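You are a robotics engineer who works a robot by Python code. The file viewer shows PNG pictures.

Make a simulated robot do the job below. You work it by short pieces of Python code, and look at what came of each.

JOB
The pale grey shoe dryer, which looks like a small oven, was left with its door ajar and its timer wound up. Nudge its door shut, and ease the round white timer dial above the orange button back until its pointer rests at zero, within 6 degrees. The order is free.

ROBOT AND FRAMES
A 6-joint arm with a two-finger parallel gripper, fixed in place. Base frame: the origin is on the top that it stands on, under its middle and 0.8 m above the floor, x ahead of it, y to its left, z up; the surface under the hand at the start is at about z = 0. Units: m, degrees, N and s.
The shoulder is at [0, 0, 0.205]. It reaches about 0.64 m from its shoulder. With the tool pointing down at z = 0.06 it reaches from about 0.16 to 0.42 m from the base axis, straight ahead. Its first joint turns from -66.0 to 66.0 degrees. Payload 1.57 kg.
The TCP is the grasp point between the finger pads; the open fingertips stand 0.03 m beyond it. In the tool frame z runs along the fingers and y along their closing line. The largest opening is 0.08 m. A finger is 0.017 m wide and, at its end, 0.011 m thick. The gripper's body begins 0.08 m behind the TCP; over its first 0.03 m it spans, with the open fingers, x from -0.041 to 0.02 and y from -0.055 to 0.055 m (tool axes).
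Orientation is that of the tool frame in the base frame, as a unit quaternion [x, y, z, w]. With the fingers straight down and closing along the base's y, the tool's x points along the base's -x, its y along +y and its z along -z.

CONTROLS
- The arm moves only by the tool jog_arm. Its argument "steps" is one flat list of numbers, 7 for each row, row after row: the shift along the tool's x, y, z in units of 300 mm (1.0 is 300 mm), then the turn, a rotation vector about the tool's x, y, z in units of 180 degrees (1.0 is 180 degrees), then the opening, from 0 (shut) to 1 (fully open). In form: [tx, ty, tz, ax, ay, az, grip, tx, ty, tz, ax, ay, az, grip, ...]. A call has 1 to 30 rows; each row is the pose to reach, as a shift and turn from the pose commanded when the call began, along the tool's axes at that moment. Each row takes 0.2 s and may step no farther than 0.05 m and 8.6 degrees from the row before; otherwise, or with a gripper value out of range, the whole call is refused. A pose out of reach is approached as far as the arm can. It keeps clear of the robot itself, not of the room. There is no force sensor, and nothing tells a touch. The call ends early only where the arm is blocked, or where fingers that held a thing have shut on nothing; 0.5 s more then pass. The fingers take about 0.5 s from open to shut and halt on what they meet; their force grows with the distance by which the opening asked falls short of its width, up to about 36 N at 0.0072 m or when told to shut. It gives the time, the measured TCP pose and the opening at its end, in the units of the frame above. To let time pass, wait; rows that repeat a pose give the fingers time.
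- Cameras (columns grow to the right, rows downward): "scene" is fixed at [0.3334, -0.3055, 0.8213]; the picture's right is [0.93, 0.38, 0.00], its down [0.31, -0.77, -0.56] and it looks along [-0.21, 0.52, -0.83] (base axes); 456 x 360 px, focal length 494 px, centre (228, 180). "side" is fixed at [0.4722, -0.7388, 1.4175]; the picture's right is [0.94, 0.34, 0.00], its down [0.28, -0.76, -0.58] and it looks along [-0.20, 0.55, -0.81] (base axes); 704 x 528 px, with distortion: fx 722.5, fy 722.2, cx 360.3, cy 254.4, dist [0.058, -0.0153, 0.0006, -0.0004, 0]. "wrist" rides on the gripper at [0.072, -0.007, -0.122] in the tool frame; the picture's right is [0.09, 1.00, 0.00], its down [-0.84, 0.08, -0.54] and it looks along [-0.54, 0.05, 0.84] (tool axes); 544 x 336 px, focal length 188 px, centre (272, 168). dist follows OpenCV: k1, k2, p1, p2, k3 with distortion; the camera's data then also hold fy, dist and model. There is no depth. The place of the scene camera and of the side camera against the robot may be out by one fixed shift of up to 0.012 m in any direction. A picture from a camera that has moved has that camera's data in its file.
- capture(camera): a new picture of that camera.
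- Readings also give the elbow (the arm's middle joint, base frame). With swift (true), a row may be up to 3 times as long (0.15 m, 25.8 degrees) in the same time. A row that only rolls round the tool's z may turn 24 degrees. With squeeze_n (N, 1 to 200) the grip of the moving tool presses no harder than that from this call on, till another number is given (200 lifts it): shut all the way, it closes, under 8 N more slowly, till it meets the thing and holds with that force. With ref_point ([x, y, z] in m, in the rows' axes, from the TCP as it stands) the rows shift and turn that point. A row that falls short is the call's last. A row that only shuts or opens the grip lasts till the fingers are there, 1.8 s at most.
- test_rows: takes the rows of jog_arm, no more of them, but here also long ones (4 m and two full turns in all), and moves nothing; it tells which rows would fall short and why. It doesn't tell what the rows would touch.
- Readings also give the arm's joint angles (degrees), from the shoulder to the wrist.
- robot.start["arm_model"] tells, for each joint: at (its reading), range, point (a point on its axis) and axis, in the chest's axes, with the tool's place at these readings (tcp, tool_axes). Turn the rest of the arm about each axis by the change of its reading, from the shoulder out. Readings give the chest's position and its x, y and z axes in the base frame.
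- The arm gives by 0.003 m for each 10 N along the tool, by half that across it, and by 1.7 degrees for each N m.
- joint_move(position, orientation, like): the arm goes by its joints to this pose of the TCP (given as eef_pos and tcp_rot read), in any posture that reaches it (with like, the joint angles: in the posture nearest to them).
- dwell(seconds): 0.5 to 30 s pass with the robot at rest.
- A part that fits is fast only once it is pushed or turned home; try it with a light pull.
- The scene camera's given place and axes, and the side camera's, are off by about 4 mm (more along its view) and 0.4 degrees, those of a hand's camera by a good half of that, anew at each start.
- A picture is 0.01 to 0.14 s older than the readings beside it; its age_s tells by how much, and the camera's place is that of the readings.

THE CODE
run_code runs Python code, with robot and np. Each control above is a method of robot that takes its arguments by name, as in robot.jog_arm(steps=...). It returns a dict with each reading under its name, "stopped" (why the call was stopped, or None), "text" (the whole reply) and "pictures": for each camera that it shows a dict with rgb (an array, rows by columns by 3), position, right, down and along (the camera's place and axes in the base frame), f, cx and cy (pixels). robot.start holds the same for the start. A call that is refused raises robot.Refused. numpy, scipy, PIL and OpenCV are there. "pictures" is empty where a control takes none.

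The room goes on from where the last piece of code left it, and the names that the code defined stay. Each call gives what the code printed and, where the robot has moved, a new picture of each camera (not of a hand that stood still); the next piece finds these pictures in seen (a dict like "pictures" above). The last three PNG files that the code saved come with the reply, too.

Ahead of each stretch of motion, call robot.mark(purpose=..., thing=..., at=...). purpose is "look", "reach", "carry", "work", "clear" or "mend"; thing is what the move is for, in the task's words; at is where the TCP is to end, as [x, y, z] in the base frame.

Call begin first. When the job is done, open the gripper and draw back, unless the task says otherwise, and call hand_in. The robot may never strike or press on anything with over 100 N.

Request:
begin()

```text
The code runs in /workdir/runs/start0.
clock: 0.0
eef_pos: [0.2288, -0.0181, 0.2708]
tcp_rot: [-0.001, 1.0, 0.0, 0.0]
width: 0.0803
joint angles: [-5.6, 3.9, 0.0, 76.6, 0.0, 99.5, 5.6]
elbow: [0.0417, 0.0044, 0.429]
chest position: [-0.0001, -0.0006, 0.2046]
chest axes: [[1.0, 0.0, 0.0], [0.0, 1.0, 0.0], [0.0, 0.0, 1.0]]
at 0 s; pictures: scene, wrist, side
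```

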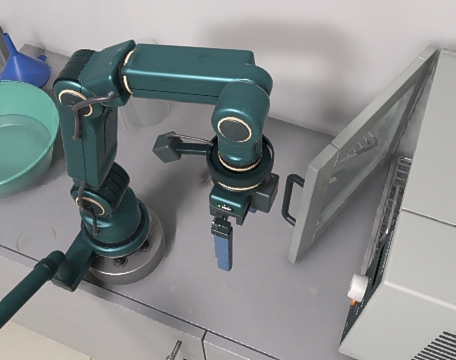

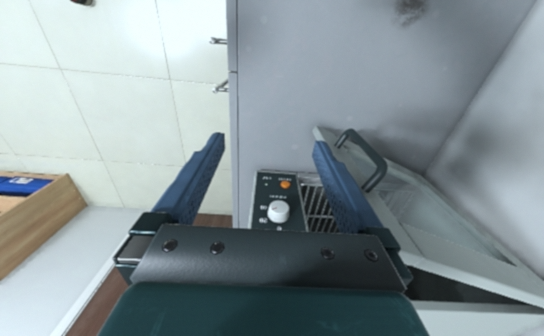

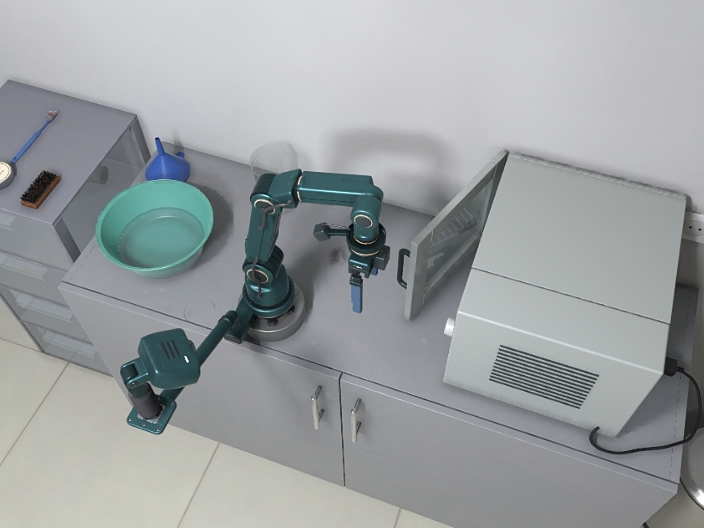

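```python
from PIL import Image
import cv2
s=robot.start
print({k:v for k,v in s.items() if k not in('pictures',)})
for n,p in s['pictures'].items():
    print(n,{k:v for k,v in p.items() if k!='rgb'})
def up(p,name,box=None,k=3):
    im=Image.fromarray(p['rgb'] if isinstance(p,dict) else p)
    if box: im=im.crop(box)
    im=im.resize((im.width*k,im.height*k),Image.BICUBIC); im.save(name)
P0=s['pictures']
up(P0['scene'],'a.png',(240,20,456,360),4)
up(P0['side'],'b.png',(380,130,704,460),4)
up(P0['wrist'],'c.png',(230,100,544,336),4)
```

```text
{'stopped': None, 'text': 'clock: 0.0\neef_pos: [0.2288, -0.0181, 0.2708]\ntcp_rot: [-0.001, 1.0, 0.0, 0.0]\nwidth: 0.0803\njoint angles: [-5.6, 3.9, 0.0, 76.6, 0.0, 99.5, 5.6]\nelbow: [0.0417, 0.0044, 0.429]\nchest position: [-0.0001, -0.0006, 0.2046]\nchest axes: [[1.0, 0.0, 0.0], [0.0, 1.0, 0.0], [0.0, 0.0, 1.0]]', 'clock': 0.0, 'eef_pos': [0.2288, -0.0181, 0.2708], 'tcp_rot': [-0.001, 1.0, 0.0, 0.0], 'width': 0.0803, 'joint angles': [-5.6, 3.9, 0.0, 76.6, 0.0, 99.5, 5.6], 'elbow': [0.0417, 0.0044, 0.429], 'chest position': [-0.0001, -0.0006, 0.2046], 'chest axes': [[1.0, 0.0, 0.0], [0.0, 1.0, 0.0], [0.0, 0.0, 1.0]], 'arm_model': {'at': [-5.61, 3.91, 0.0, 76.58, -0.01, 99.52, 5.61], 'range': [[-64.0, 64.0], [-84.0, 118.0], [0.0, 0.0], [2.0, 147.0], [-164.0, 164.0], [-115.0, 115.0], [-172.0, 172.0]], 'point': [[0.0, 0.0, -0.105], [0.0, 0.0, 0.0], [0.0046, 0.0005, 0.0679], [0.0387, 0.0038, 0.2247], [0.0955, 0.0094, 0.258], [0.2284, -0.0182, 0.2798], [0.2284, -0.0182, 0.2208]], 'axis': [[0.0, 0.0, -1.0], [-0.0978, 0.9952, 0.0], [0.0, 0.0, 0.0], [-0.0978, 0.9952, 0.0], [0.9815, 0.0964, 0.1652], [-0.0978, 0.9952, -0.0001], [-0.0001, -0.0001, -1.0]], 'slides': [False, False, False, False, False, False, False], 'tcp': [0.2284, -0.0182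, 0.0658], 'tool_axes': [[-1.0, 0.0001, 0.0001], [0.0001, 1.0, -0.0001], [-0.0001, -0.0001, -1.0]]}}
scene {'position': array([ 0.3334, -0.3055,  0.8213]), 'right': array([0.9268, 0.3755, 0.    ]), 'down': array([ 0.3115, -0.7688, -0.5585]), 'along': array([-0.2098,  0.5177, -0.8295]), 'f': 494.5, 'cx': 228.0, 'cy': 180.0, 'age_s': 0.064}
wrist {'position': array([ 0.154 , -0.0249,  0.3925]), 'right': array([-9.240e-02,  9.958e-01,  2.000e-04]), 'down': array([0.8366, 0.0775, 0.5424]), 'along': array([ 0.5401,  0.0503, -0.8401]), 'f': 187.7, 'cx': 272.0, 'cy': 168.0, 'age_s': 0.037}
side {'position': array([ 0.4722, -0.7388,  1.4175]), 'right': array([0.9403, 0.3403, 0.    ]), 'down': array([ 0.2766, -0.7644, -0.5824]), 'along': array([-0.1982,  0.5476, -0.8129]), 'f': 722.5, 'cx': 360.3, 'cy': 254.4, 'fy': 722.2, 'dist': array([ 0.058 , -0.0153,  0.0006, -0.0004,  0.    ]), 'model': 'radial', 'age_s': 0.07}
at 0 s; pictures: a.png, b.png, c.png
```

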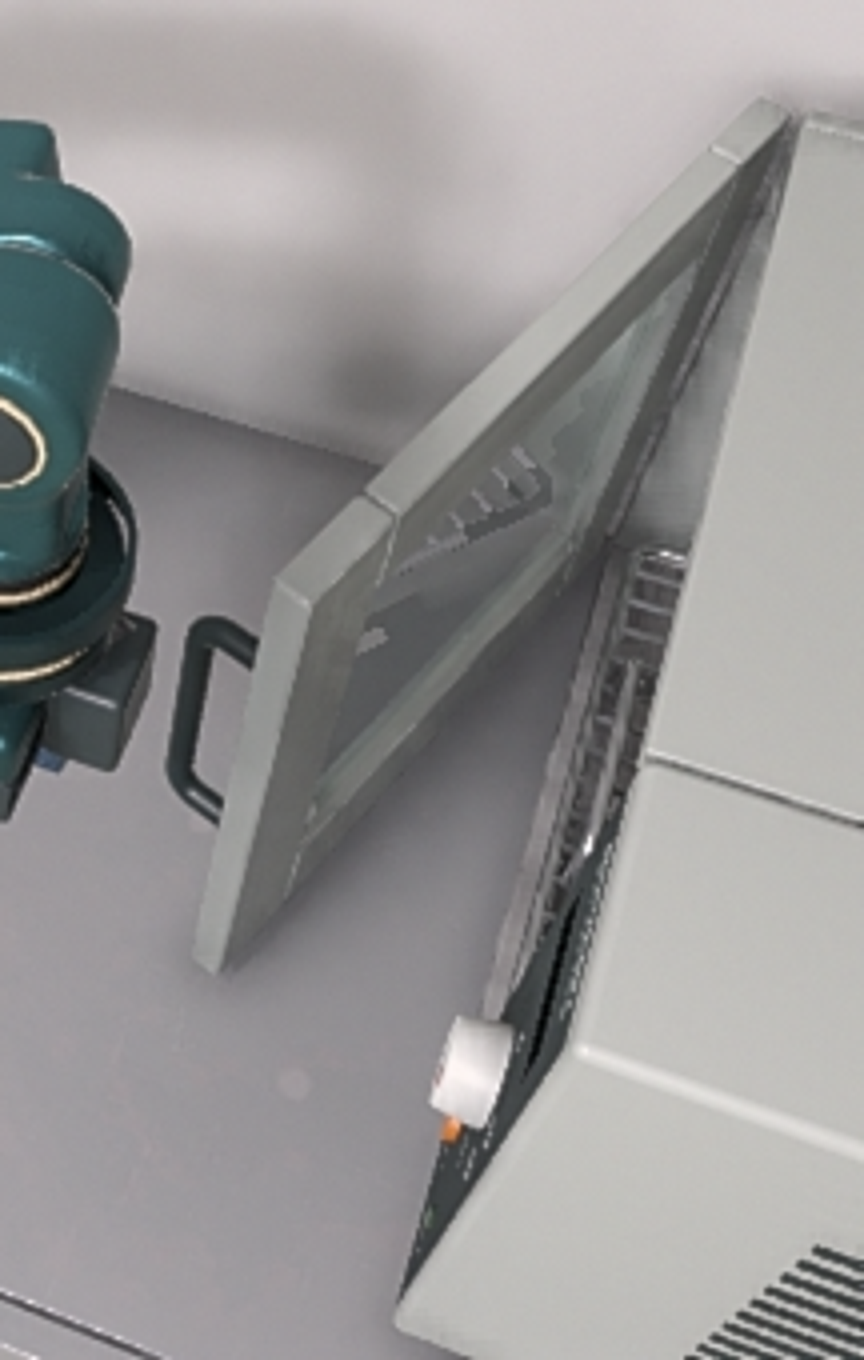

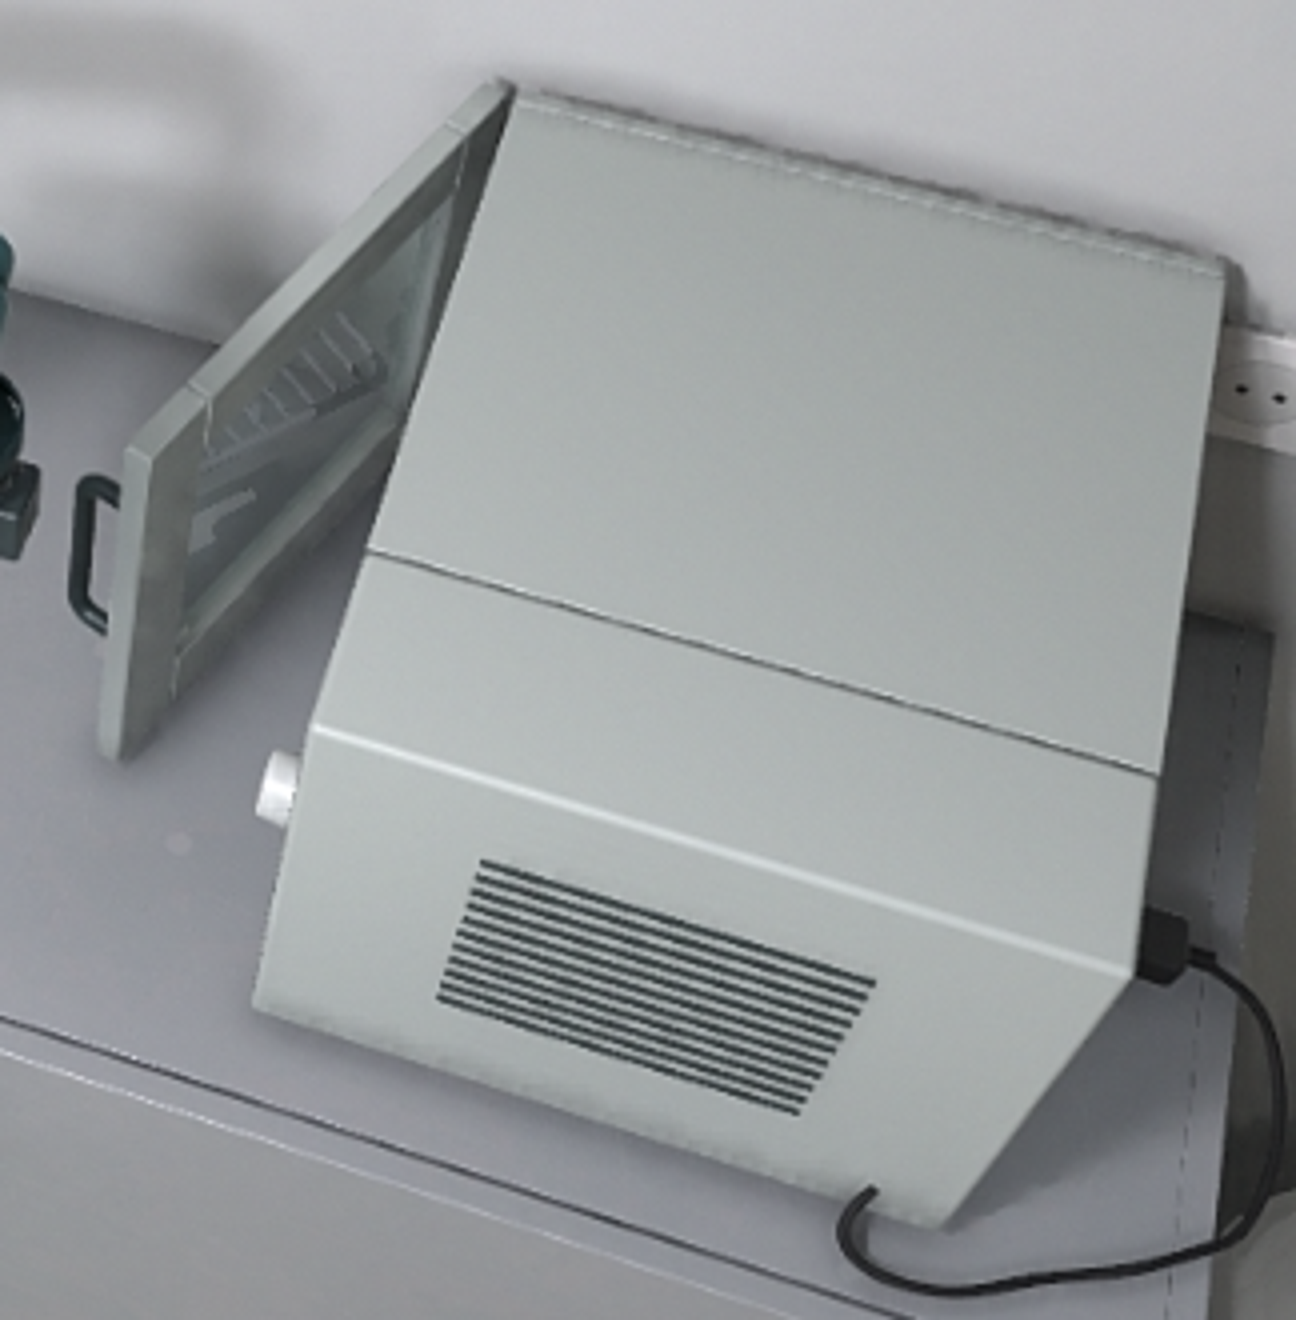

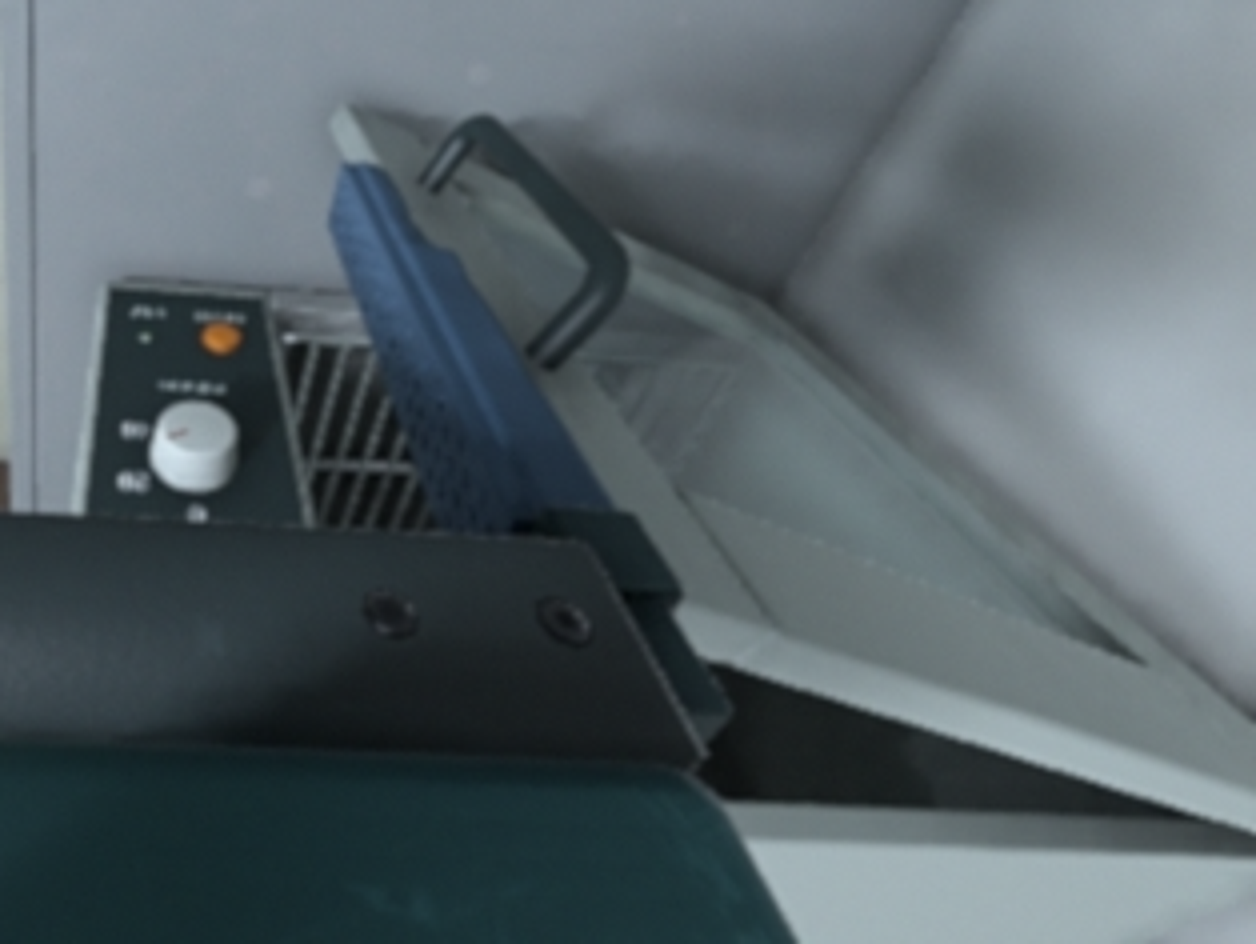

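```python
def ray(p,u,v):
    if 'dist' in p:
        K=np.array([[p['f'],0,p['cx']],[0,p['fy'],p['cy']],[0,0,1]])
        x,y=cv2.undistortPoints(np.array([[[u,v]]],float),K,np.array(p['dist']))[0,0]
    else: x,y=(u-p['cx'])/p['f'],(v-p['cy'])/p['f']
    d=np.array(p['along'])+x*np.array(p['right'])+y*np.array(p['down'])
    return np.array(p['position']),d/np.linalg.norm(d)
def proj(p,X):
    X=np.atleast_2d(X)-p['position']
    c=np.stack([X@p['right'],X@p['down'],X@p['along']],1)
    if 'dist' in p:
        K=np.array([[p['f'],0,p['cx']],[0,p['fy'],p['cy']],[0,0,1]])
        return cv2.projectPoints(c,np.zeros(3),np.zeros(3),K,np.array(p['dist']))[0][:,0]
    return c[:,:2]/c[:,2:]*p['f']+[p['cx'],p['cy']]
def tri(obs):
    A=np.zeros((3,3));b=np.zeros(3)
    for p,u,v in obs:
        o,d=ray(p,u,v);M=np.eye(3)-np.outer(d,d);A+=M;b+=M@o
    X=np.linalg.solve(A,b)
    return X.round(4),[ (proj(p,X)[0]-[u,v]).round(1) for p,u,v in obs]
def onz(p,u,v,z):
    o,d=ray(p,u,v);return (o+d*(z-o[2])/d[2]).round(4)
sc=lambda x,y:(P0['scene'],240+x/4,20+y/4)
sd=lambda x,y:(P0['side'],380+x/4,130+y/4)
wr=lambda x,y:(P0['wrist'],230+x/4,100+y/4)
pts={'door top outer free':[sc(275,578),sd(127,447)],
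'door top inner free':[sc(312,603),sd(150,458)],
'door bot outer free':[sc(193,958),sd(100,750),wr(345,105)],
'door bot inner free':[sc(218,973),sd(120,760),wr(331,120)],
'door top hinge outer':[sc(762,98),sd(492,80)],
'body top hinge':[sc(805,118),sd(520,92)],
'body top seam':[sc(648,755),sd(368,550)],
'body top near':[sc(582,1050),sd(317,728)],
'body bot near':[sc(397,1322),sd(254,1003),wr(106,285)],
'dial face':[sc(443,1060),sd(265,785),wr(196,430)],
'orange':[sc(448,1130),wr(220,337)],
'handle top':[sc(205,630),sd(88,487),wr(612,265)],
'handle bot':[sc(178,780),sd(78,610),wr(483,128)],
'spot':[sc(294,1083),sd(180,843),wr(260,186)]}
for k,o in pts.items(): print(k,*tri(o))
print(onz(*sd(1135,975),.25),onz(*sd(317,728),.25),onz(*sd(1225,262),.25),onz(*sd(520,92),.25))
up(P0['wrist']['rgb'][::-1,::-1].copy(),'c.png',(544-320,336-240,544-240,336-160),12)
```

```text
door top outer free [0.2974 0.0132 0.3891] [array([-0.4,  1.7]), array([ 0.1, -1. ])]
door top inner free [0.3085 0.0124 0.3858] [array([-0.3,  0.9]), array([ 0.1, -0.6])]
door bot outer free [0.2873 0.082  0.0081] [array([-2.8, -0.2]), array([ 2. , -0.1]), array([-0.1,  0.2])]
door bot inner free [0.2991 0.0795 0.0054] [array([-3.4,  0.2]), array([1.6, 0.5]), array([0.8, 1. ])]
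door top hinge outer [0.3943 0.3491 0.3212] [array([-0.8, -1.3]), array([0.5, 0.9])]
body top hinge [0.4104 0.3439 0.3221] [array([-0.9, -1.8]), array([0.7, 1.3])]
body top seam [0.4091 0.0342 0.3347] [array([-0.6,  1.3]), array([ 0.3, -0.8])]
body top near [ 0.4122 -0.0528  0.3165] [array([-1.7,  1.6]), array([ 0.9, -1. ])]
body bot near [ 0.4124 -0.0397  0.0113] [array([-3.3, -0.5]), array([ 2.4, -0.1]), array([-0.3,  0.1])]
dial face [0.3903 0.0086 0.1518] [array([-3.2,  0.2]), array([ 2.3, -0.6]), array([-0.5, -0. ])]
orange [0.4126 0.0287 0.0541] [array([ 0. , -0.1]), array([-0.1, -0. ])]
handle top [0.2598 0.1157 0.2062] [array([-3.5,  0.4]), array([ 2.3, -0.5]), array([-0.3,  0.3])]
handle bot [0.2607 0.1152 0.0951] [array([-2.9,  0.2]), array([ 2.6, -1.3]), array([-1.4, -0.5])]
spot [ 0.3457  0.0475 -0.0048] [array([-3.2,  0. ]), array([ 2., -0.]), array([0.1, 0.4])]
[ 0.7779 -0.0135  0.25  ] [ 0.4076 -0.0142  0.25  ] [0.7759 0.4217 0.25  ] [0.404  0.4184 0.25  ]
at 0 s; pictures: c.png
```

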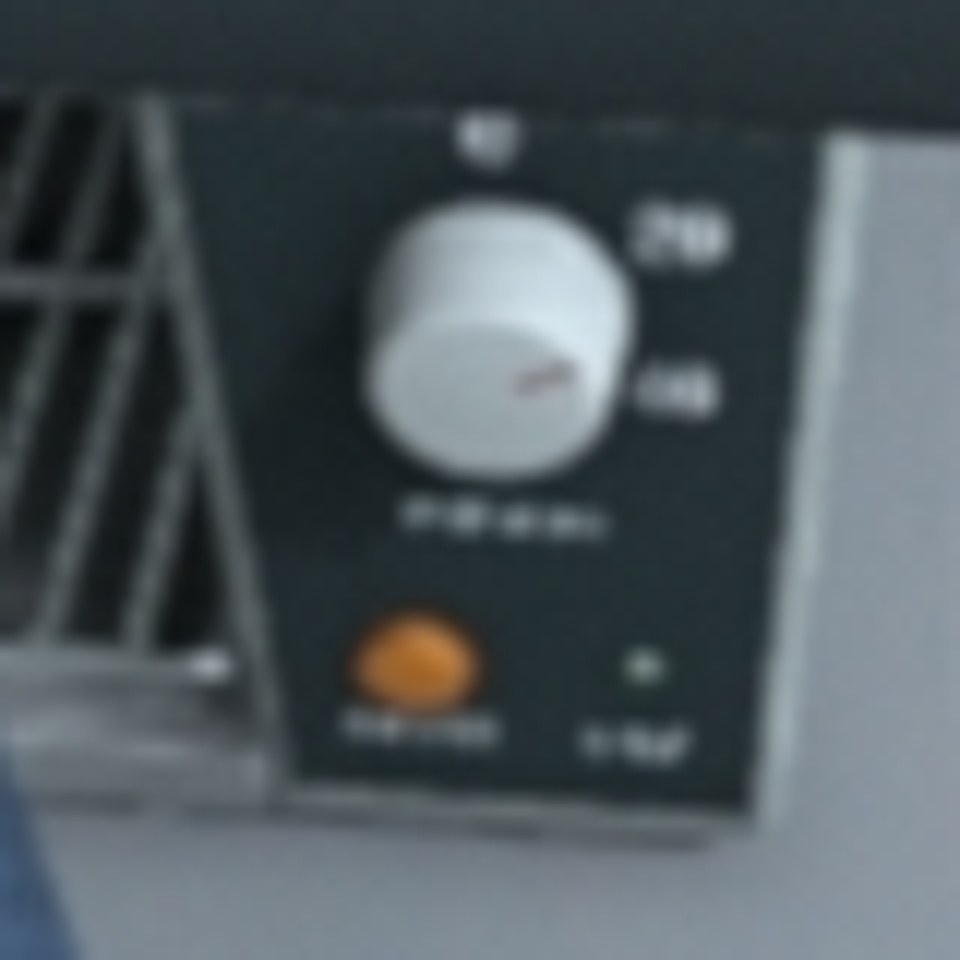

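```python
from scipy.optimize import least_squares
from scipy.spatial.transform import Rotation as R, Slerp
def adj(p,v):
    q=dict(p);r=R.from_rotvec(np.radians(v[3:6]))
    q['position']=np.array(p['position'])+v[:3]
    for k in('right','down','along'):q[k]=r.apply(p[k])
    return q
names=['x0','y0','yaw','zb','zt','W','Wp','D','hx','hy','ang','L','T','dzb','dzt','dy','dz','dh','hs','hn','hz0','hz1','sx','sy']
m0=[.412,-.04,0,.01,.29,.42,.1,.36,0,.41,22,.31,.015,.01,.29,.048,.15,.022,.29,.04,.095,.206,.345,.047]
def model(m):
    g=dict(zip(names,m));Rz=R.from_euler('z',g['yaw'],degrees=True)
    B=lambda x,y,z:Rz.apply([x,y,z])+[g['x0'],g['y0'],0]
    a=np.radians(g['ang']);t=np.array([-np.sin(a),-np.cos(a)]);n=np.array([-np.cos(a),np.sin(a)])
    Dd=lambda s,o,z:B(*(np.array([g['hx'],g['hy']])+s*t+o*n),z)
    return {'door top outer free':Dd(g['L'],g['T'],g['dzt']),'door top inner free':Dd(g['L'],0,g['dzt']),
    'door bot outer free':Dd(g['L'],g['T'],g['dzb']),'door bot inner free':Dd(g['L'],0,g['dzb']),
    'door top hinge outer':Dd(0,g['T'],g['dzt']),'door top hinge inner':Dd(0,0,g['dzt']),
    'body top hinge':B(0,g['W'],g['zt']),'body top seam':B(0,g['Wp'],g['zt']),'body top near':B(0,0,g['zt']),'body bot near':B(0,0,g['zb']),
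    'body bot seam':B(0,g['Wp'],g['zb']),
    'back near':B(g['D'],0,g['zt']),'back far':B(g['D'],g['W'],g['zt']),'back seam':B(g['D'],g['Wp'],g['zt']),'back bot':B(g['D'],0,g['zb']),
    'dial face':B(-g['dh'],g['dy'],g['dz']),'handle top':Dd(g['hs'],g['T']+g['hn'],g['hz1']),'handle bot':Dd(g['hs'],g['T']+g['hn'],g['hz0']),'spot':np.array([g['sx'],g['sy'],0])},g,B,Dd
pts.update({'back near':[sd(1135,975)],'back far':[sd(1225,262)],'back seam':[sd(1158,775)],'back bot':[sd(940,1228)],'body bot seam':[wr(271,292)],'door top hinge inner':[sc(790,110),sd(511,88)]})
cams=['scene','side','wrist']
def res(v):
    M=model(v[:len(m0)])[0];c=v[len(m0):].reshape(3,6)
    C={id(P0[n]):adj(P0[n],c[i]) for i,n in enumerate(cams)}
    r=[]
    for k,o in pts.items():
        if k in M:
            for p,u,w in o:r+=list((proj(C[id(p)],M[k])[0]-[u,w])/0.8)
    r+=list((c/np.array([[.008]*3+[.4]*3,[.008]*3+[.4]*3,[.002]*3+[.25]*3])).ravel())
    return np.array(r)
f=least_squares(res,np.r_[m0,np.zeros(18)],x_scale='jac')
M,g,B,Dd=model(f.x[:len(m0)]);print({k:round(v,4) for k,v in g.items()},f.cost)
print(dict(zip(names,np.sqrt(np.diag(np.linalg.inv(f.jac.T@f.jac))).round(4))))
cadj=f.x[len(m0):].reshape(3,6);print(cadj.round(4))
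for k in M:print(k,M[k].round(4))
```

```text
{'x0': np.float64(0.4114), 'y0': np.float64(-0.0396), 'yaw': np.float64(0.1565), 'zb': np.float64(0.0111), 'zt': np.float64(0.295), 'W': np.float64(0.4159), 'Wp': np.float64(0.1029), 'D': np.float64(0.3562), 'hx': np.float64(-0.0052), 'hy': np.float64(0.413), 'ang': np.float64(20.1277), 'L': np.float64(0.3146), 'T': np.float64(0.0128), 'dzb': np.float64(0.0107), 'dzt': np.float64(0.298), 'dy': np.float64(0.0484), 'dz': np.float64(0.1537), 'dh': np.float64(0.0223), 'hs': np.float64(0.2926), 'hn': np.float64(0.036), 'hz0': np.float64(0.0982), 'hz1': np.float64(0.2083), 'sx': np.float64(0.3442), 'sy': np.float64(0.0465)} 12.915374273346057
{'x0': np.float64(0.003), 'y0': np.float64(0.0028), 'yaw': np.float64(0.2763), 'zb': np.float64(0.0036), 'zt': np.float64(0.003), 'W': np.float64(0.0034), 'Wp': np.float64(0.0012), 'D': np.float64(0.0021), 'hx': np.float64(0.0011), 'hy': np.float64(0.0037), 'ang': np.float64(0.2294), 'L': np.float64(0.0026), 'T': np.float64(0.0008), 'dzb': np.float64(0.0044), 'dzt': np.float64(0.0033), 'dy': np.float64(0.0016), 'dz': np.float64(0.0029), 'dh': np.float64(0.0011), 'hs': np.float64(0.0034), 'hn': np.float64(0.0011), 'hz0': np.float64(0.0045), 'hz1': np.float64(0.0033), 'sx': np.float64(0.003), 'sy': np.float64(0.0028)}
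[[-2.300e-03 -1.400e-03  1.300e-03 -8.000e-03  2.337e-01  1.038e-01]
 [ 1.700e-03  4.700e-03 -9.000e-04 -3.600e-02  2.800e-02 -1.018e-01]
 [ 0.000e+00 -2.000e-04  5.000e-04  5.310e-02 -5.670e-02 -3.210e-02]]
door top outer free [0.2856 0.0821 0.298 ]
door top inner free [0.2976 0.0777 0.298 ]
door bot outer free [0.2856 0.0821 0.0107]
door bot inner free [0.2976 0.0777 0.0107]
door top hinge outer [0.393  0.3778 0.298 ]
door top hinge inner [0.4051 0.3734 0.298 ]
body top hinge [0.4103 0.3763 0.295 ]
body top seam [0.4111 0.0633 0.295 ]
body top near [ 0.4114 -0.0396  0.295 ]
body bot near [ 0.4114 -0.0396  0.0111]
body bot seam [0.4111 0.0633 0.0111]
back near [ 0.7676 -0.0386  0.295 ]
back far [0.7665 0.3773 0.295 ]
back seam [0.7673 0.0643 0.295 ]
back bot [ 0.7676 -0.0386  0.0111]
dial face [0.389  0.0087 0.1537]
handle top [0.2593 0.1151 0.2083]
handle bot [0.2593 0.1151 0.0982]
spot [0.3442 0.0465 0.    ]
at 0 s; pictures: none, as the robot has not moved
```

```python
R0=R.from_quat([0,1,0,0])
def ori(pitch,yaw=0,roll=0):  # pitch from straight down toward +x; roll about base x
    return R.from_euler('x',roll,degrees=True)*R.from_euler('z',yaw,degrees=True)*R.from_euler('y',-pitch,degrees=True)*R0
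cmd={'p':np.array([0.2286,-0.0182,0.2708]),'R':R0,'g':1.0}
def rows(poses,c=None):
    c=c or cmd;out=[]
    for p,r,gr in poses:
        out+=list(c['R'].inv().apply(p-c['p'])/.3)+list((c['R'].inv()*r).as_rotvec()/np.pi)+[float(np.clip(gr,0,1))]
    return [float(x) for x in out]
def steps(poses):
    a=[(cmd['p'],cmd['R'],cmd['g'])]+poses
    return max(np.linalg.norm(a[i+1][0]-a[i][0]) for i in range(len(poses))),max(np.degrees((a[i][1].inv()*a[i+1][1]).magnitude()) for i in range(len(poses)))
def go(poses,**k):
    r=robot.jog_arm(steps=rows(poses),**k)
    cmd.update(p=poses[-1][0],R=poses[-1][1],g=poses[-1][2])
    print(r['text']);print('stopped',r['stopped'],'cmd',cmd['p'].round(4),'err',(np.array(r['eef_pos'])-cmd['p']).round(4),np.degrees((R.from_quat(r['tcp_rot'])*cmd['R'].inv()).as_rotvec()).round(2))
    return r
ease=lambda t:t*t*(3-2*t)
tcp_of=lambda tip,r:np.array(tip)-r.apply([0,0,.03])
for nm,tip,r in [('pre',[.268,.118,.256],ori(48)),('shut',[.388,.095,.256],ori(55)),('back',[.35,.03,.25],ori(62)),
  ('predial75',[.375,.009,.16],ori(75,0,33)),('dial75',[.405,.009,.152],ori(75,0,33)),('dial75e',[.405,.009,.152],ori(75,0,-35)),
  ('predial80',[.375,.009,.156],ori(80,0,33)),('dial80',[.405,.009,.152],ori(80,0,33)),('dial80e',[.405,.009,.152],ori(80,0,-35)),
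  ('predial90',[.38,.009,.154],ori(90,0,33)),('dial90',[.405,.009,.154],ori(90,0,33)),('dial90e',[.405,.009,.154],ori(90,0,-35))]:
    t=robot.test_rows(steps=rows([(tcp_of(tip,r),r,1)]));print(nm,t['text'])
```

```text
pre every row is in reach
shut every row is in reach
back would fall short: row 1 (row 1: the arm can't take that pose from this posture; short by 0.005 m and 3.0 degrees; no clear posture reaches the last pose from here; it does with the tool turned by [-7.0, 0.0, -13.0] degrees about the base axes)
predial75 would fall short: row 1 (row 1: joint 3 at its end (1 is at the shoulder); short by 0.01 m and 6.0 degrees; no clear posture reaches the last pose from here; it does with the tool turned by [-4.0, 8.0, -12.0] degrees about the base axes)
dial75 every row is in reach
dial75e would fall short: row 1 (row 1: joint 3 at its end (1 is at the shoulder); short by 0.049 m and 21.0 degrees; another posture of the arm reaches the last pose)
predial80 would fall short: row 1 (row 1: joint 3 at its end (1 is at the shoulder); short by 0.026 m and 14.0 degrees; no clear posture reaches the last pose from here; it does with the tool turned by [-3.0, 8.0, -12.0] degrees about the base axes)
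dial80 every row is in reach
dial80e would fall short: row 1 (row 1: joint 3 at its end (1 is at the shoulder); short by 0.059 m and 27.0 degrees; another posture of the arm reaches the last pose)
predial90 would fall short: row 1 (row 1: the arm can't take that pose from this posture; short by 0.07 m and 39.0 degrees; no clear posture reaches the last pose from here; it does with the tool turned by [0.0, 8.0, -13.0] degrees about the base axes)
dial90 would fall short: row 1 (row 1: the arm can't take that pose from this posture; short by 0.076 m and 38.0 degrees; another posture of the arm reaches the last pose)
dial90e would fall short: row 1 (row 1: joint 3 at its end (1 is at the shoulder); short by 0.086 m and 44.0 degrees; another posture of the arm reaches the last pose)
at 0 s; pictures: scene, wrist, side
```

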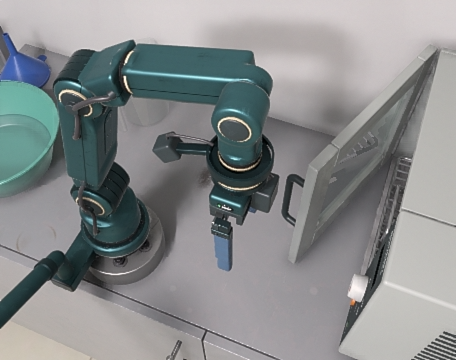

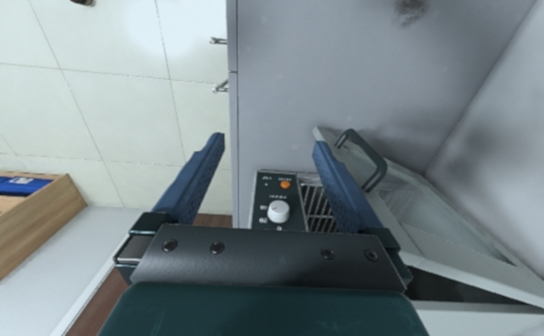

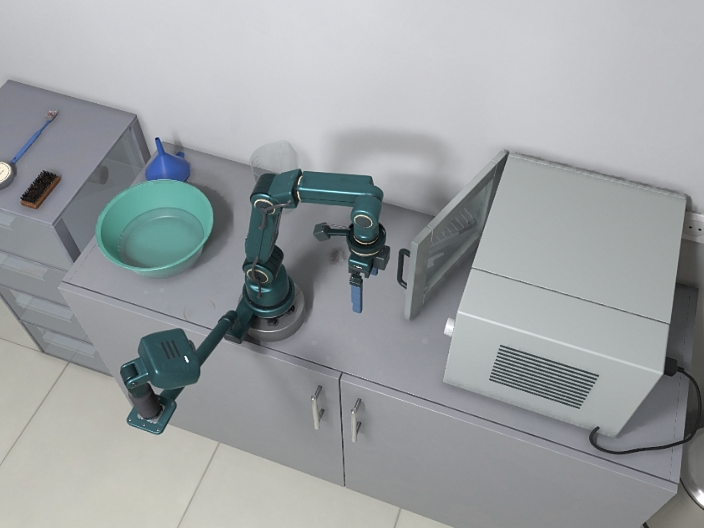

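```python
am=s['arm_model'];CH=np.array([0,0,.205]);Q0=np.array(am['at'])
def fk(q,allp=False):
    Rr=R.identity();t=np.zeros(3);ps=[]
    for i in range(7):
        ax=np.array(am['axis'][i]);pt=np.array(am['point'][i]);ps.append(Rr.apply(pt)+t+CH)
        if i==2:continue
        r=R.from_rotvec(ax/np.linalg.norm(ax)*np.radians(q[i]-Q0[i]))
        t=t+Rr.apply(pt-r.apply(pt));Rr=Rr*r
    p=Rr.apply(am['tcp'])+t+CH
    return (p,Rr*R0,ps) if allp else (p,Rr*R0)
ix=[0,1,3,4,5,6]
def ik(p,r,q0):
    def e(x):
        q=np.zeros(7);q[ix]=x;a,b=fk(q);return np.r_[(a-p)*1000,np.degrees((b*r.inv()).as_rotvec())*3,(x-np.array(q0,float)[ix])*.002]
    f=least_squares(e,np.array(q0,float)[ix]);q=np.zeros(7);q[ix]=f.x;return q
for pit in(20,30,40,50):
  for yaw in (0,15):
    for nm,tip in(('pre',[.268,.118,.256]),('shut',[.388,.095,.256])):
        r=ori(pit,yaw);print(nm,pit,yaw,ik(tcp_of(tip,r),r,Q0).round(0))
for pit in(60,65,70,75,80):
  for roll in(35,0,-35):
    for x in(.375,.405):
        r=ori(pit,0,roll);print(pit,roll,x,ik(tcp_of([x,.009,.154],r),r,[0,30,0,140,0,-70,roll]).round(0))
def rect(p,x,yc,zc,half=.06,n=900):
    yy,zz=np.meshgrid(np.linspace(yc+half,yc-half,n),np.linspace(zc+half,zc-half,n))
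    uv=proj(p,np.c_[np.full(yy.size,x),yy.ravel(),zz.ravel()]).reshape(n,n,2).astype(np.float32)-.5
    return cv2.remap(p['rgb'],uv[...,0],uv[...,1],cv2.INTER_CUBIC)
Image.fromarray(np.hstack([rect(P0['wrist'],.389,.0087,.1537,n=700),rect(P0['wrist'],.4113,.0087,.1537,n=700)])).save('a.png')
```

```text
pre 20 0 [-43.   1.   0.  83. -14.  82.  43.]
shut 20 0 [-25.  40.   0.  21.  -8. 101.  22.]
pre 20 15 [-38.  -1.   0.  84.  -8.  79.  23.]
shut 20 15 [-21.  37.   0.  25.  -2.  98.   5.]
pre 30 0 [-50.  -8.   0. 100. -24.  70.  55.]
shut 30 0 [-28.  18.   0.  66. -14.  69.  30.]
pre 30 15 [-43. -12.   0. 102. -15.  64.  31.]
shut 30 15 [-22.  16.   0.  66.  -4.  68.   7.]
pre 40 0 [-58. -16.   0. 116. -38.  62.  71.]
shut 40 0 [-31.   7.   0.  91. -26.  50.  42.]
pre 40 15 [-49. -22.   0. 118. -27.  51.  45.]
shut 40 15 [-22.   5.   0.  89.  -7.  46.  10.]
pre 50 0 [-65. -21.   0. 131. -54.  58.  90.]
shut 50 0 [-32.  -1.   0. 112. -48.  33.  65.]
pre 50 15 [-53. -30.   0. 135. -46.  41.  64.]
shut 50 15 [-23.  -2.   0. 108. -15.  25.  19.]
60 35 0.375 [  9.  11.   0. 150. -34. -50.  50.]
60 35 0.405 [  8.  16.   0. 142. -34. -47.  52.]
60 0 0.375 [-15.   5.   0. 138.  32. -26. -22.]
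60 0 0.405 [-13.  11.   0. 130.  30. -23. -22.]
60 -35 0.375 [-30.  14.   0. 130.  70. -47. -76.]
60 -35 0.405 [-26.  19.   0. 121.  69. -43. -80.]
65 35 0.375 [  5.  14.   0. 153. -22. -58.  43.]
65 35 0.405 [  4.  19.   0. 145. -22. -54.  44.]
65 0 0.375 [-17.   8.   0. 145.  25. -40. -12.]
65 0 0.405 [-15.  14.   0. 136.  23. -36. -12.]
65 -35 0.375 [-31.  17.   0. 136.  58. -53. -62.]
65 -35 0.405 [-27.  21.   0. 128.  56. -49. -65.]
70 35 0.375 [ -0.  19.   0. 156. -12. -69.  38.]
70 35 0.405 [ -0.  22.   0. 147. -12. -63.  39.]
70 0 0.375 [-18.  14.   0. 149.  22. -54.  -7.]
70 0 0.405 [-15.  18.   0. 141.  19. -50.  -7.]
70 -35 0.375 [-31.  21.   0. 142.  48. -61. -50.]
70 -35 0.405 [-27.  24.   0. 134.  46. -57. -53.]
75 35 0.375 [ -5.  25.   0. 157.  -3. -80.  36.]
75 35 0.405 [ -4.  27.   0. 148.  -4. -73.  36.]
75 0 0.375 [-19.  21.   0. 153.  20. -69.  -2.]
75 0 0.405 [-16.  24.   0. 144.  18. -63.  -4.]
75 -35 0.375 [-30.  26.   0. 147.  40. -72. -41.]
75 -35 0.405 [-26.  28.   0. 138.  37. -67. -44.]
80 35 0.375 [-11.  33.   0. 157.   5. -92.  36.]
80 35 0.405 [ -9.  33.   0. 148.   3. -83.  35.]
80 0 0.375 [-20.  30.   0. 154.  20. -84.   1.]
80 0 0.405 [-17.  31.   0. 146.  17. -76.  -1.]
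80 -35 0.375 [-28.  33.   0. 150.  34. -84. -34.]
80 -35 0.405 [-24.  34.   0. 142.  30. -78. -38.]
at 0 s; pictures: a.png
```

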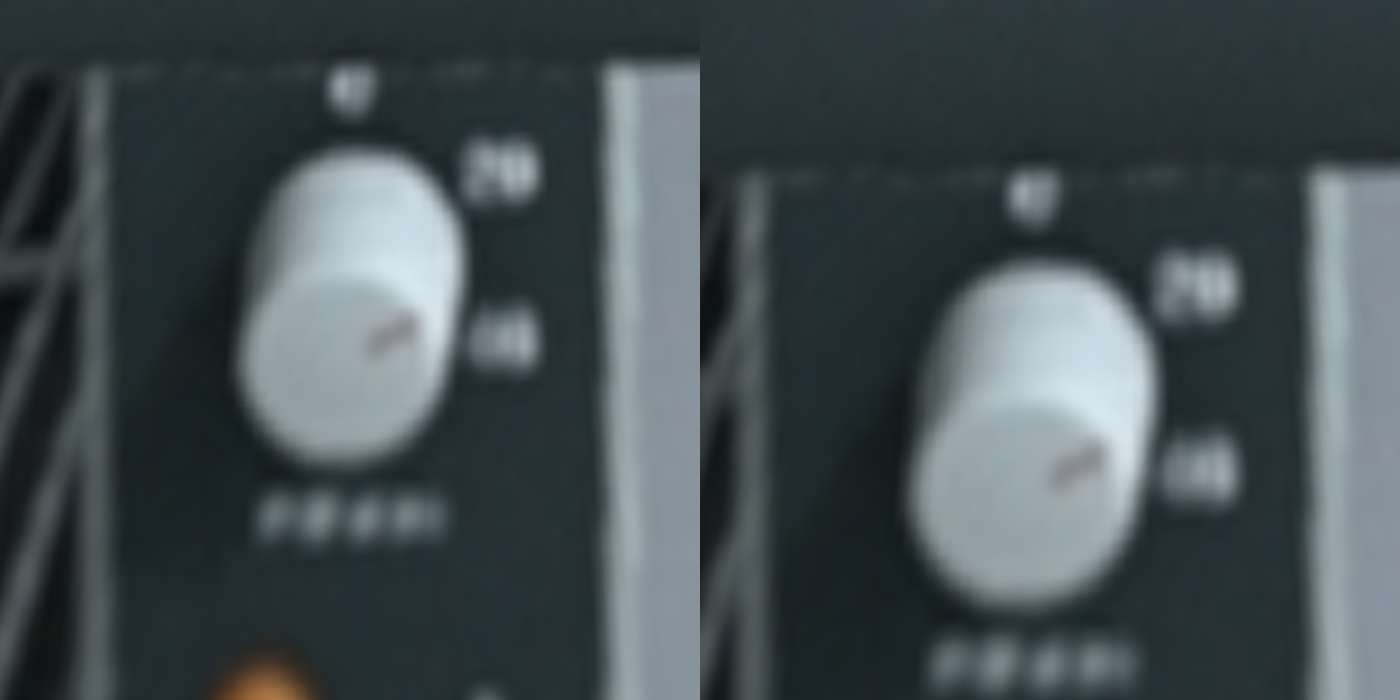

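```python
def bez(P,t):
    P=[np.array(p,float) for p in P]
    while len(P)>1:P=[a*(1-t)+b*t for a,b in zip(P,P[1:])]
    return P[0]
def tip_now(): return cmd['p']+cmd['R'].apply([0,0,.03])
def path(ctrl,r1,g1,n):
    sl=Slerp([0,1],R.concatenate([cmd['R'],r1]));t0=tip_now();o=[]
    for i in range(1,n+1):
        t=ease(i/n);r=sl(t);o.append((tcp_of(bez([t0]+ctrl,t),r),r,cmd['g']+(g1-cmd['g'])*min(1,i/n*1.4)))
    return o
ps=path([[.235,.085,.262],[.274,.121,.258]],ori(32,20),0.0,9)
print(steps(ps),robot.test_rows(steps=rows(ps))['text'],ik(ps[-1][0],ps[-1][1],Q0).round(0))
robot.mark(purpose='reach',thing='shoe dryer door',at=ps[-1][0].tolist())
r=go(ps)
```

```text
(np.float64(0.025070219805371694), np.float64(6.240363791292824)) every row is in reach [-40. -13.   0. 102. -12.  61.  23.]
clock: 2.4
eef_pos: [0.2572, 0.1166, 0.2841]
tcp_rot: [-0.167, 0.946, 0.05, 0.272]
width: 0.0
joint angles: [-40.5, -12.9, 0.0, 102.3, -12.2, 60.7, 23.7]
elbow: [-0.022, -0.0183, 0.4313]
joints allow a turn about the tool's z of: [150.0, -190.0]
chest position: [-0.0001, -0.0006, 0.2046]
chest axes: [[1.0, 0.0, 0.0], [0.0, 1.0, 0.0], [0.0, 0.0, 1.0]]
stopped None cmd [0.2591 0.1156 0.2834] err [-0.0019  0.001   0.0007] [ 0.24 -0.04  0.08]
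at 2 s; pictures: scene, wrist, side
```

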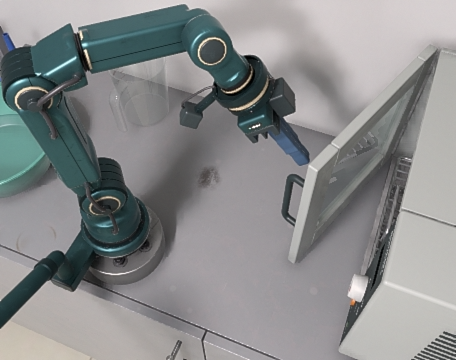

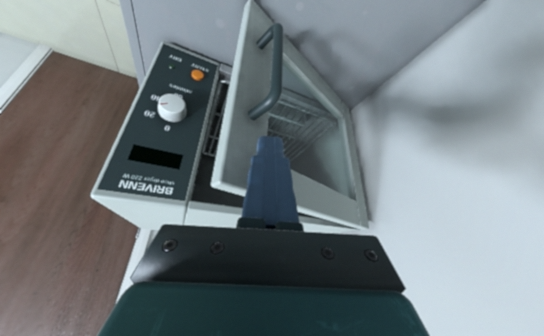

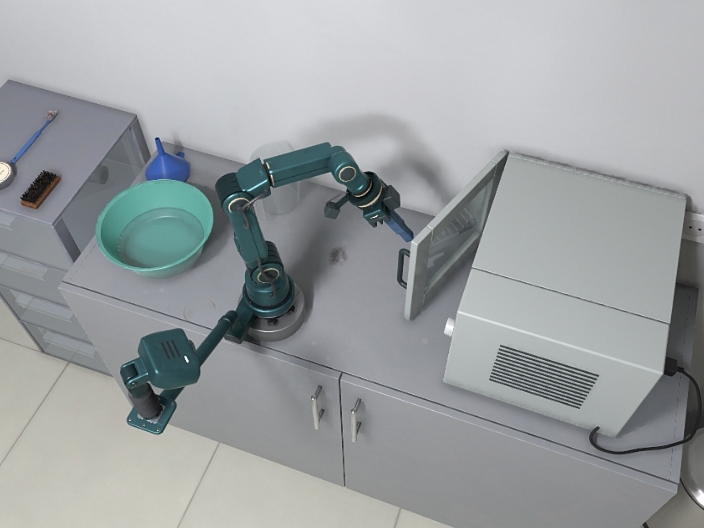

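```python
P1=dict(seen)
def over(p,name,X,box,k=4):
    im=np.array(Image.fromarray(p['rgb']).crop(box).resize(((box[2]-box[0])*k,(box[3]-box[1])*k),Image.BICUBIC))
    for x in X:
        u=(proj(p,x)[0]-box[:2])*k
        if np.all(np.abs(u)<5000):cv2.circle(im,(int(u[0]),int(u[1])),3,(255,0,0),-1)
    Image.fromarray(im).save(name)
tipm=lambda r:np.array(r['eef_pos'])+R.from_quat(r['tcp_rot']).apply([0,0,.03])
X=list(M.values())+[tipm(r)]
over(P1['wrist'],'a.png',X,(80,0,380,240),5)
over(adj(P1['scene'],cadj[0]),'b.png',X,(240,100,400,320),6)
Image.fromarray(np.hstack([rect(P1['wrist'],.389,.0087,.1537,n=700),rect(P1['wrist'],.4113,.0087,.1537,n=700)])).save('c.png')
```

```text
at 2 s; pictures: a.png, b.png, c.png
```

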